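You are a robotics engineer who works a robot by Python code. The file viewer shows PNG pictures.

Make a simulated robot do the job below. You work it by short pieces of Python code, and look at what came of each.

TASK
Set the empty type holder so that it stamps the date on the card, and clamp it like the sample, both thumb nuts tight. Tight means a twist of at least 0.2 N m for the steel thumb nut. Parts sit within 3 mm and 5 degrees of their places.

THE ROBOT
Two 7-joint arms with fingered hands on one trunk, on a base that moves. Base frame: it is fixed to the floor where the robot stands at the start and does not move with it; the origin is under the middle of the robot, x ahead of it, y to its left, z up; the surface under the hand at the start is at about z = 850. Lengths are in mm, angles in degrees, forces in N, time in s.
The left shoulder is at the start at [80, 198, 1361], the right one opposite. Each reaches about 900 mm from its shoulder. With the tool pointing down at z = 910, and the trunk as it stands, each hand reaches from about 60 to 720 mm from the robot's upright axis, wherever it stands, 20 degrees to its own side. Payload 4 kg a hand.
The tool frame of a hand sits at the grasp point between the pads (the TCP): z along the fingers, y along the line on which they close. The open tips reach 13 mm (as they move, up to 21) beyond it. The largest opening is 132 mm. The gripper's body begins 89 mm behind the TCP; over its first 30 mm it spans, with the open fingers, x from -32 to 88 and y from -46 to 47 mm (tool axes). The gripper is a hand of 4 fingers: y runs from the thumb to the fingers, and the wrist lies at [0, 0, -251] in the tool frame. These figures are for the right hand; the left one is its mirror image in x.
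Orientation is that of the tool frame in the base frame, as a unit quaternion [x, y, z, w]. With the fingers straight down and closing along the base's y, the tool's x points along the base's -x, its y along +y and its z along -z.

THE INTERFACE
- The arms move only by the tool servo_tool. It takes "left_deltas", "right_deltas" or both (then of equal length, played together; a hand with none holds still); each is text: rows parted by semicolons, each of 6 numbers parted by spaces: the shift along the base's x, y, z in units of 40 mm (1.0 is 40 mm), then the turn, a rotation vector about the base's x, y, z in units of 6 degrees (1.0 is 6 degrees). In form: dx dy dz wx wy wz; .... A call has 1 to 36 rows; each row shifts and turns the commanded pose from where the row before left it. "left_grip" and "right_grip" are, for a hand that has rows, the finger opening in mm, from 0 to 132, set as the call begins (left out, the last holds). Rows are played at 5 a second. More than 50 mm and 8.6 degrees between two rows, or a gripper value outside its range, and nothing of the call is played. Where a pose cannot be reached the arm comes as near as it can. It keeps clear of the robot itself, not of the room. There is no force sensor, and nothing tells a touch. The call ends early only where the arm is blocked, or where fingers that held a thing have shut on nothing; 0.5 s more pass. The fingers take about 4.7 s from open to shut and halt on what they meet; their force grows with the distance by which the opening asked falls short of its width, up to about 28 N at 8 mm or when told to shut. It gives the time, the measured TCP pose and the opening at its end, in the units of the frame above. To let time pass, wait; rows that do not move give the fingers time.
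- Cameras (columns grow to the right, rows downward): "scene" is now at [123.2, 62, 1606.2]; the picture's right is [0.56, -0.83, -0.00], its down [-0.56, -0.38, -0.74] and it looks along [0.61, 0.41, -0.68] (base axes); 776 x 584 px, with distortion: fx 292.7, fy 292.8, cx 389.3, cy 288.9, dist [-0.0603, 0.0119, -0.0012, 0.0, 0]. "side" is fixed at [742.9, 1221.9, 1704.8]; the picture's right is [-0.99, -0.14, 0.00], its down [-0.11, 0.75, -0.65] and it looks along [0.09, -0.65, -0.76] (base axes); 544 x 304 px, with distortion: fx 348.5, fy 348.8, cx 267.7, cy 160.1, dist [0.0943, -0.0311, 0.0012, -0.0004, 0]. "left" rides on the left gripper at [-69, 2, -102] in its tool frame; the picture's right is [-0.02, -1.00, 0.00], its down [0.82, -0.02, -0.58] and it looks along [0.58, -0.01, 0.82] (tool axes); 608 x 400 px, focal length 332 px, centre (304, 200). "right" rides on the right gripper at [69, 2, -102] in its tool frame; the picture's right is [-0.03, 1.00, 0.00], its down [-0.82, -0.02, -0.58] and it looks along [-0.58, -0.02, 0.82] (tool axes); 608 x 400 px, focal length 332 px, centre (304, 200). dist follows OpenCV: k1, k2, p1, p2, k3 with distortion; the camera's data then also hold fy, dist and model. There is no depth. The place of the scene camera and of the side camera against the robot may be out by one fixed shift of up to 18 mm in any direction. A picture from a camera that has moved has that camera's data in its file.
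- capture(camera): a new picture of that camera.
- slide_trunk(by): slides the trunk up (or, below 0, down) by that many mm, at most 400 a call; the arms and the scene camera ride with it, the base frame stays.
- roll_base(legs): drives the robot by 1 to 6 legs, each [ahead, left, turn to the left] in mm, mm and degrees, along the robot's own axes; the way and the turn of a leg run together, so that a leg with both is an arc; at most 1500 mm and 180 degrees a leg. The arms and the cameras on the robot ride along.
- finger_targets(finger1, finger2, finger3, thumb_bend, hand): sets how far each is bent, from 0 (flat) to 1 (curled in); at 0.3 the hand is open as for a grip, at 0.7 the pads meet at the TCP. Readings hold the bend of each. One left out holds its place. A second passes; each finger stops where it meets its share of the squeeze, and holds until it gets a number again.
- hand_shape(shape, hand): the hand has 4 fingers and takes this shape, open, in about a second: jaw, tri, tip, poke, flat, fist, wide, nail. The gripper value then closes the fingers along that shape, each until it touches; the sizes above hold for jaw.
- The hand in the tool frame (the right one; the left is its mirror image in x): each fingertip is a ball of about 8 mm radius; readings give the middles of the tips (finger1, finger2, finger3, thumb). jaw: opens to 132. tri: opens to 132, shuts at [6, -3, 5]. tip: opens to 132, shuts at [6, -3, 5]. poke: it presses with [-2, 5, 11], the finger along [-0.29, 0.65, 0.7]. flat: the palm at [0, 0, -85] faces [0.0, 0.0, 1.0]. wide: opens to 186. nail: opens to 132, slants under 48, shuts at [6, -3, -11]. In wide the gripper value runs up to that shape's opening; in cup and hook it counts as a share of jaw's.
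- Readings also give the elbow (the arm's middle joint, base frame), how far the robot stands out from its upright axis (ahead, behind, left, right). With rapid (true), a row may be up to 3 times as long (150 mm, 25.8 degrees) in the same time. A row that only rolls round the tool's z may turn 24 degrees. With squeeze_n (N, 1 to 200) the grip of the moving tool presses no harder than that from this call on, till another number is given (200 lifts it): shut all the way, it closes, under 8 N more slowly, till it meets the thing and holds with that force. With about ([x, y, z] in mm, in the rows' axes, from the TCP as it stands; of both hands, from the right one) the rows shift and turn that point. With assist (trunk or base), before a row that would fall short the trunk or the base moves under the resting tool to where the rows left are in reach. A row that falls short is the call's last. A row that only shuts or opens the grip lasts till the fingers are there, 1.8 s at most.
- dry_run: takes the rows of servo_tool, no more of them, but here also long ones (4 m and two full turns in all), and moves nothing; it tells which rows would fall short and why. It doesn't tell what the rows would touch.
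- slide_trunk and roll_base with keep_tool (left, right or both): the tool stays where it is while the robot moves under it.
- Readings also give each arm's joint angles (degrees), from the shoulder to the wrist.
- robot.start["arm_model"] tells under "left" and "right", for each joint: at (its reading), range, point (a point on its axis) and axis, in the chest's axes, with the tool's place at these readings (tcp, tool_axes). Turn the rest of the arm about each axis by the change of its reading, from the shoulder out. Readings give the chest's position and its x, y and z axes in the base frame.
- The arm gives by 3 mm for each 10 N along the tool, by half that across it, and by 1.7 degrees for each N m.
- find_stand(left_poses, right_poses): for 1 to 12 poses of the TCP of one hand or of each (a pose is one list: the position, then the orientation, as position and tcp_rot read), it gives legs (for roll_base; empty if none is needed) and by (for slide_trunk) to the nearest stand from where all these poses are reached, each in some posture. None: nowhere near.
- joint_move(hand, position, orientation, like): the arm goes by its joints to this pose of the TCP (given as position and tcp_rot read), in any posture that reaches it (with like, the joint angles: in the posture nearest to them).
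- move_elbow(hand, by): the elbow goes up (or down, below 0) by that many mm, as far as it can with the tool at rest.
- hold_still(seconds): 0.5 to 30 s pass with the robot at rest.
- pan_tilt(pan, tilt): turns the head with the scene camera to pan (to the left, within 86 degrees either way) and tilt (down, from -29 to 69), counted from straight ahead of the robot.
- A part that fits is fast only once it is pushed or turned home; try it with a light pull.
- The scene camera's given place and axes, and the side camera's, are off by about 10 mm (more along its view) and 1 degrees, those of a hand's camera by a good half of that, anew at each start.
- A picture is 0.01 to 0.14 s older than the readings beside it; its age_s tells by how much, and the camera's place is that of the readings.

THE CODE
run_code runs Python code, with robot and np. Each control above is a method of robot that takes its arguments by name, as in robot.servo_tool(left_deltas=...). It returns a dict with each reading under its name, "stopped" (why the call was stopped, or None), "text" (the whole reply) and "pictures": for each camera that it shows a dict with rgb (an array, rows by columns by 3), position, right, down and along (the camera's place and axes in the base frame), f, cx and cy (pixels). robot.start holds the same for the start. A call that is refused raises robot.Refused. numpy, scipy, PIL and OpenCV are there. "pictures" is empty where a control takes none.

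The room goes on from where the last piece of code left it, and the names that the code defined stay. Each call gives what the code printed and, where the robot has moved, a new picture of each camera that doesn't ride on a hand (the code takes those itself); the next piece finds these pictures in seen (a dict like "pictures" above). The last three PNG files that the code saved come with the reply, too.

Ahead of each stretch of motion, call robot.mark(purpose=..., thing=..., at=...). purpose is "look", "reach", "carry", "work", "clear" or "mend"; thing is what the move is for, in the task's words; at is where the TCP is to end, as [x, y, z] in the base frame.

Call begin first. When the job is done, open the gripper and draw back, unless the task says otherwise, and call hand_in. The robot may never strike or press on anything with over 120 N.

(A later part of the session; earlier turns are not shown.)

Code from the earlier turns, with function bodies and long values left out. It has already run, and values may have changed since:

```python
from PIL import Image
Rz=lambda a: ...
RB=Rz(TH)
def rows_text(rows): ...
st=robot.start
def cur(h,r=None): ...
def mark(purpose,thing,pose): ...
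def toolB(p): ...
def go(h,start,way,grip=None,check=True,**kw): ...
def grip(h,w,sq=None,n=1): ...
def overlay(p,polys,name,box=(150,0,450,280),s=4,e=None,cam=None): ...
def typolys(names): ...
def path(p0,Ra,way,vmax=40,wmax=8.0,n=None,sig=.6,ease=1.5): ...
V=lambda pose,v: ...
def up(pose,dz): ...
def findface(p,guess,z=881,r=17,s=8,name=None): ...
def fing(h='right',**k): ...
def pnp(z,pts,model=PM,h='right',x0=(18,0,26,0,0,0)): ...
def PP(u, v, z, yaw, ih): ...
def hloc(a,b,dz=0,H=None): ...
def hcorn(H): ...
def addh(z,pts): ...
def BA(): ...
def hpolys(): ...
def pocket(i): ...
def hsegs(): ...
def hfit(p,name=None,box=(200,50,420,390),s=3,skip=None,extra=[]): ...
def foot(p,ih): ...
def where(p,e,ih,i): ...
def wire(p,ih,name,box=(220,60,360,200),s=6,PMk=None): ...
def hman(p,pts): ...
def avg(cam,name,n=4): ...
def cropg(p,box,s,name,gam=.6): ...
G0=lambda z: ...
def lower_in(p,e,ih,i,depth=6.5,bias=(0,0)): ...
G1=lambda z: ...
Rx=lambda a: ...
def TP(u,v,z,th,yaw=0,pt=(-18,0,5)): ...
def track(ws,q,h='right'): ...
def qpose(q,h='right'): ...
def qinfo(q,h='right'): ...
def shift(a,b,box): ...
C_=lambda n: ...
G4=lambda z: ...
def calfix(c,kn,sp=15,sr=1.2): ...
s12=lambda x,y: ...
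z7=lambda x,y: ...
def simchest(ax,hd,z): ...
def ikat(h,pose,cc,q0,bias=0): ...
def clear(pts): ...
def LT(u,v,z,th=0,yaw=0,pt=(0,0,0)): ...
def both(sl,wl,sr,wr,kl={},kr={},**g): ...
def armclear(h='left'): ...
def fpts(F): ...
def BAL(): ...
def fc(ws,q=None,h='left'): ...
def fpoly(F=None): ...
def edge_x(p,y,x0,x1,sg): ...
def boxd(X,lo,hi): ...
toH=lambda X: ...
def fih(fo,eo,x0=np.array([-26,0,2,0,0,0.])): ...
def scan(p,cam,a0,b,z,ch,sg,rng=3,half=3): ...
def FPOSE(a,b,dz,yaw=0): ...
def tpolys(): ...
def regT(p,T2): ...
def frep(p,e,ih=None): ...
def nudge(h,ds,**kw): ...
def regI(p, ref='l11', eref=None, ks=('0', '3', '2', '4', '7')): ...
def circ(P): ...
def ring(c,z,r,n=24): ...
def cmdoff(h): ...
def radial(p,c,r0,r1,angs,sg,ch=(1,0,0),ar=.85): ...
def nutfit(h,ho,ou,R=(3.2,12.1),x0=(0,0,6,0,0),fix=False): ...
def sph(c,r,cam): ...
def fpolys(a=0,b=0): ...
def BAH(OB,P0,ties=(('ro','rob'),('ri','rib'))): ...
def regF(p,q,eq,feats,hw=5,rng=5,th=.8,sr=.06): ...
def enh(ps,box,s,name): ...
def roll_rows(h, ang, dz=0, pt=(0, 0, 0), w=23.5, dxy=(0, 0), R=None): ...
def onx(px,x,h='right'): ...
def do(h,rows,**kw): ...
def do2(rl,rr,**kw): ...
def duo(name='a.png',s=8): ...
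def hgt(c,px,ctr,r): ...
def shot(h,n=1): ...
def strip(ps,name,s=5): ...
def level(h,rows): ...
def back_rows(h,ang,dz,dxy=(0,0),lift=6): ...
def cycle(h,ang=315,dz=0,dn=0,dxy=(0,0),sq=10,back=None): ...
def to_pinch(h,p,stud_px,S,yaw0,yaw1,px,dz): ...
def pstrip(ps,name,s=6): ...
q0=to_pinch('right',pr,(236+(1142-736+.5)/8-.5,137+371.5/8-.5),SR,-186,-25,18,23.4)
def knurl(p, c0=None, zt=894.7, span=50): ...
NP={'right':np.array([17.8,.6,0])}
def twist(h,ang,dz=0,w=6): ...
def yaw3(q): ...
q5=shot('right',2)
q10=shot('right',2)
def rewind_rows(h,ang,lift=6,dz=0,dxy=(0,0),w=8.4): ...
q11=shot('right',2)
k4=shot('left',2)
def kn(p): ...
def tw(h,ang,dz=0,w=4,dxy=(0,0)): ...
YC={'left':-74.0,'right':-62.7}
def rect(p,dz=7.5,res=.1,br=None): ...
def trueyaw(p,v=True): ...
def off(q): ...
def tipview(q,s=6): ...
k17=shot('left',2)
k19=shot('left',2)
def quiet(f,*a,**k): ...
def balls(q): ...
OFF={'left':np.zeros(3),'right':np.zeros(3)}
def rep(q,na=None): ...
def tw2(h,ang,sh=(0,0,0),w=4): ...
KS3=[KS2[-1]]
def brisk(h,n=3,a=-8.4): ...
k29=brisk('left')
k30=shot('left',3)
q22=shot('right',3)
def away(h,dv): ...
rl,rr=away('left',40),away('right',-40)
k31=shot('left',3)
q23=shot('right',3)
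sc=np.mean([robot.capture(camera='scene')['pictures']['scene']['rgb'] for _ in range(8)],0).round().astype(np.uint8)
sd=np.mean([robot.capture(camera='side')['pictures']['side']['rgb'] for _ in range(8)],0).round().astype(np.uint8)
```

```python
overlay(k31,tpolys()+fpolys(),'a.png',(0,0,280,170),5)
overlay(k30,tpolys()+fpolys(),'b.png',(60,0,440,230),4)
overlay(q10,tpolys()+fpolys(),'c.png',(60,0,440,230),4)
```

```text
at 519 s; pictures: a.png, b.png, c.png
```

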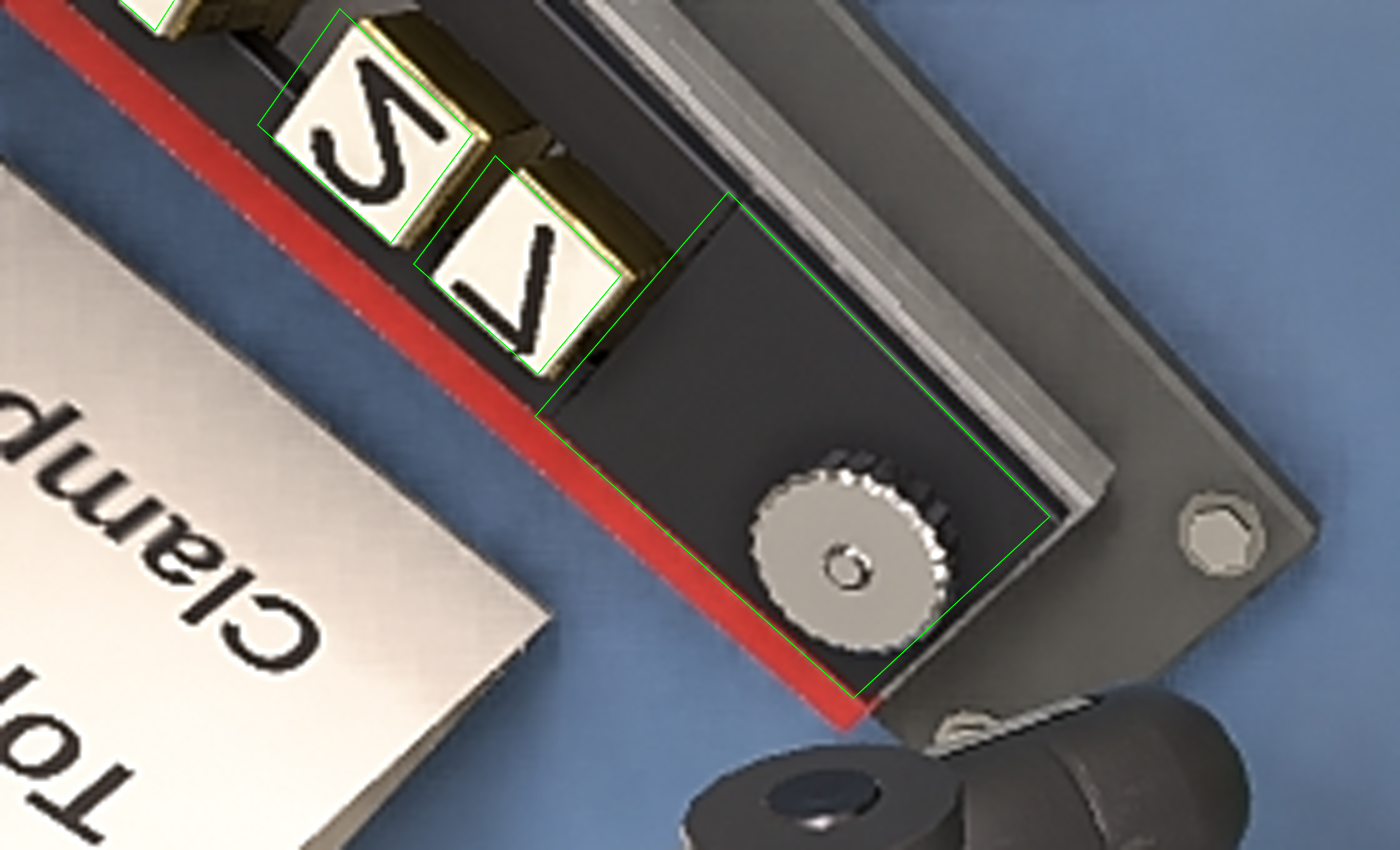

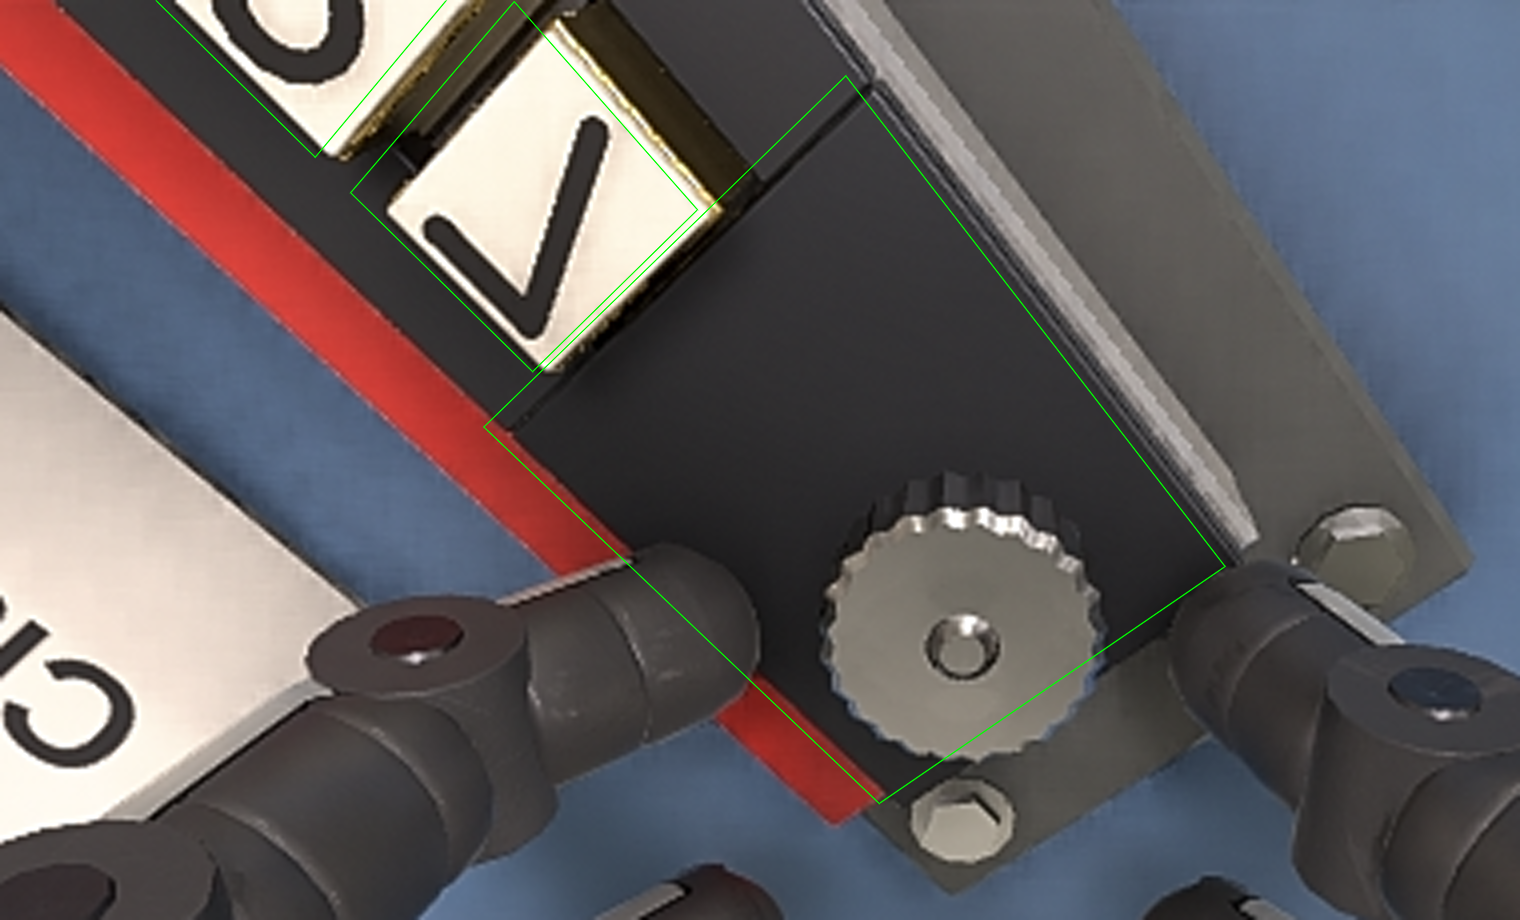

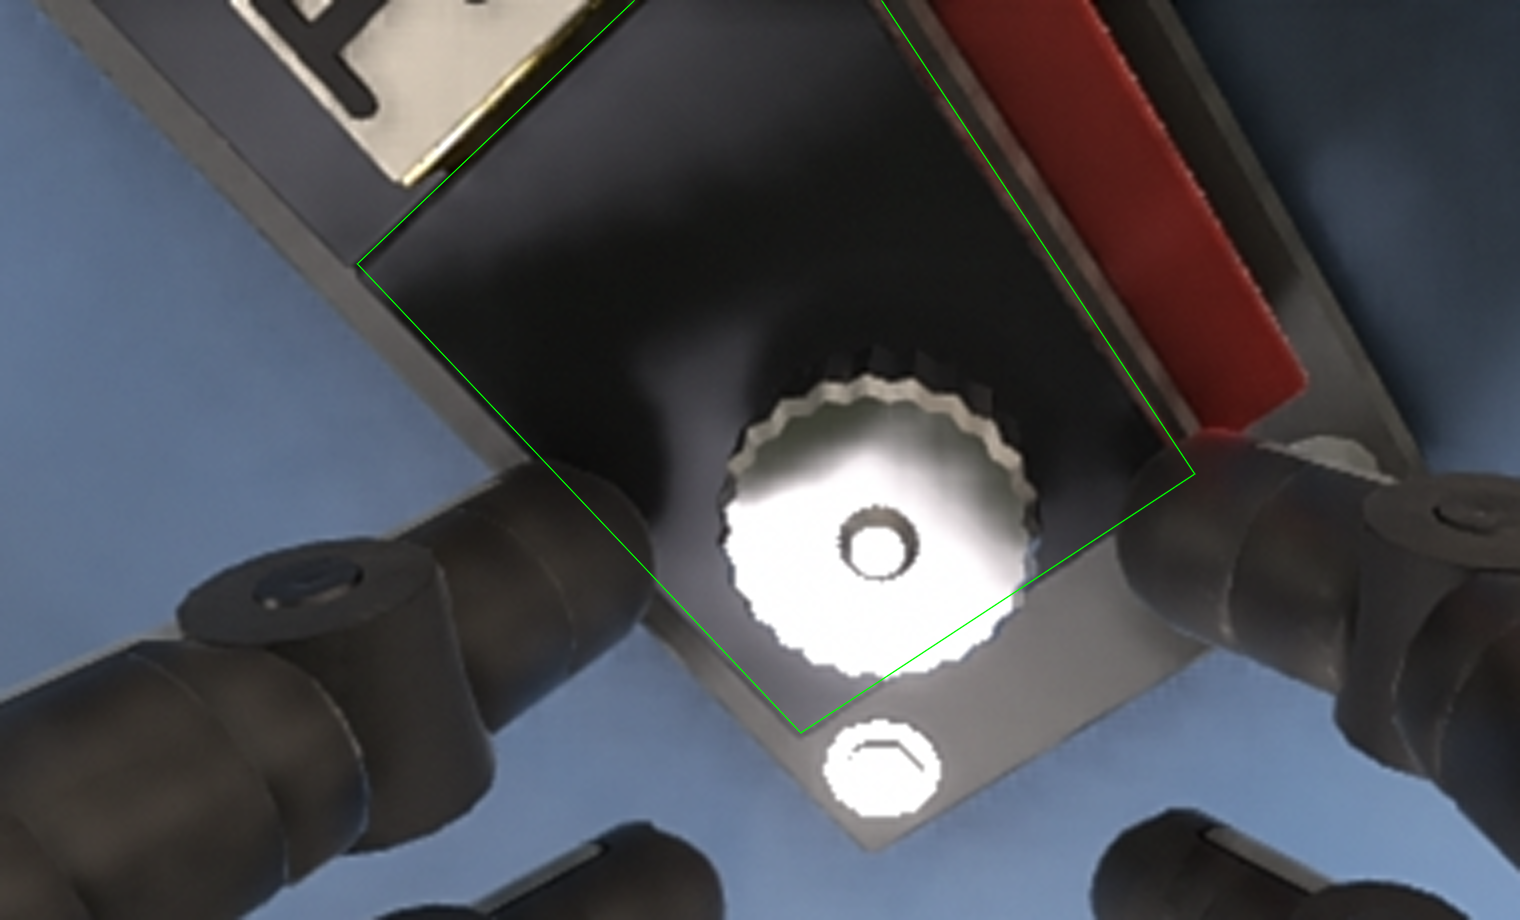

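Request:
hand_in()

```text
Handed in.
```

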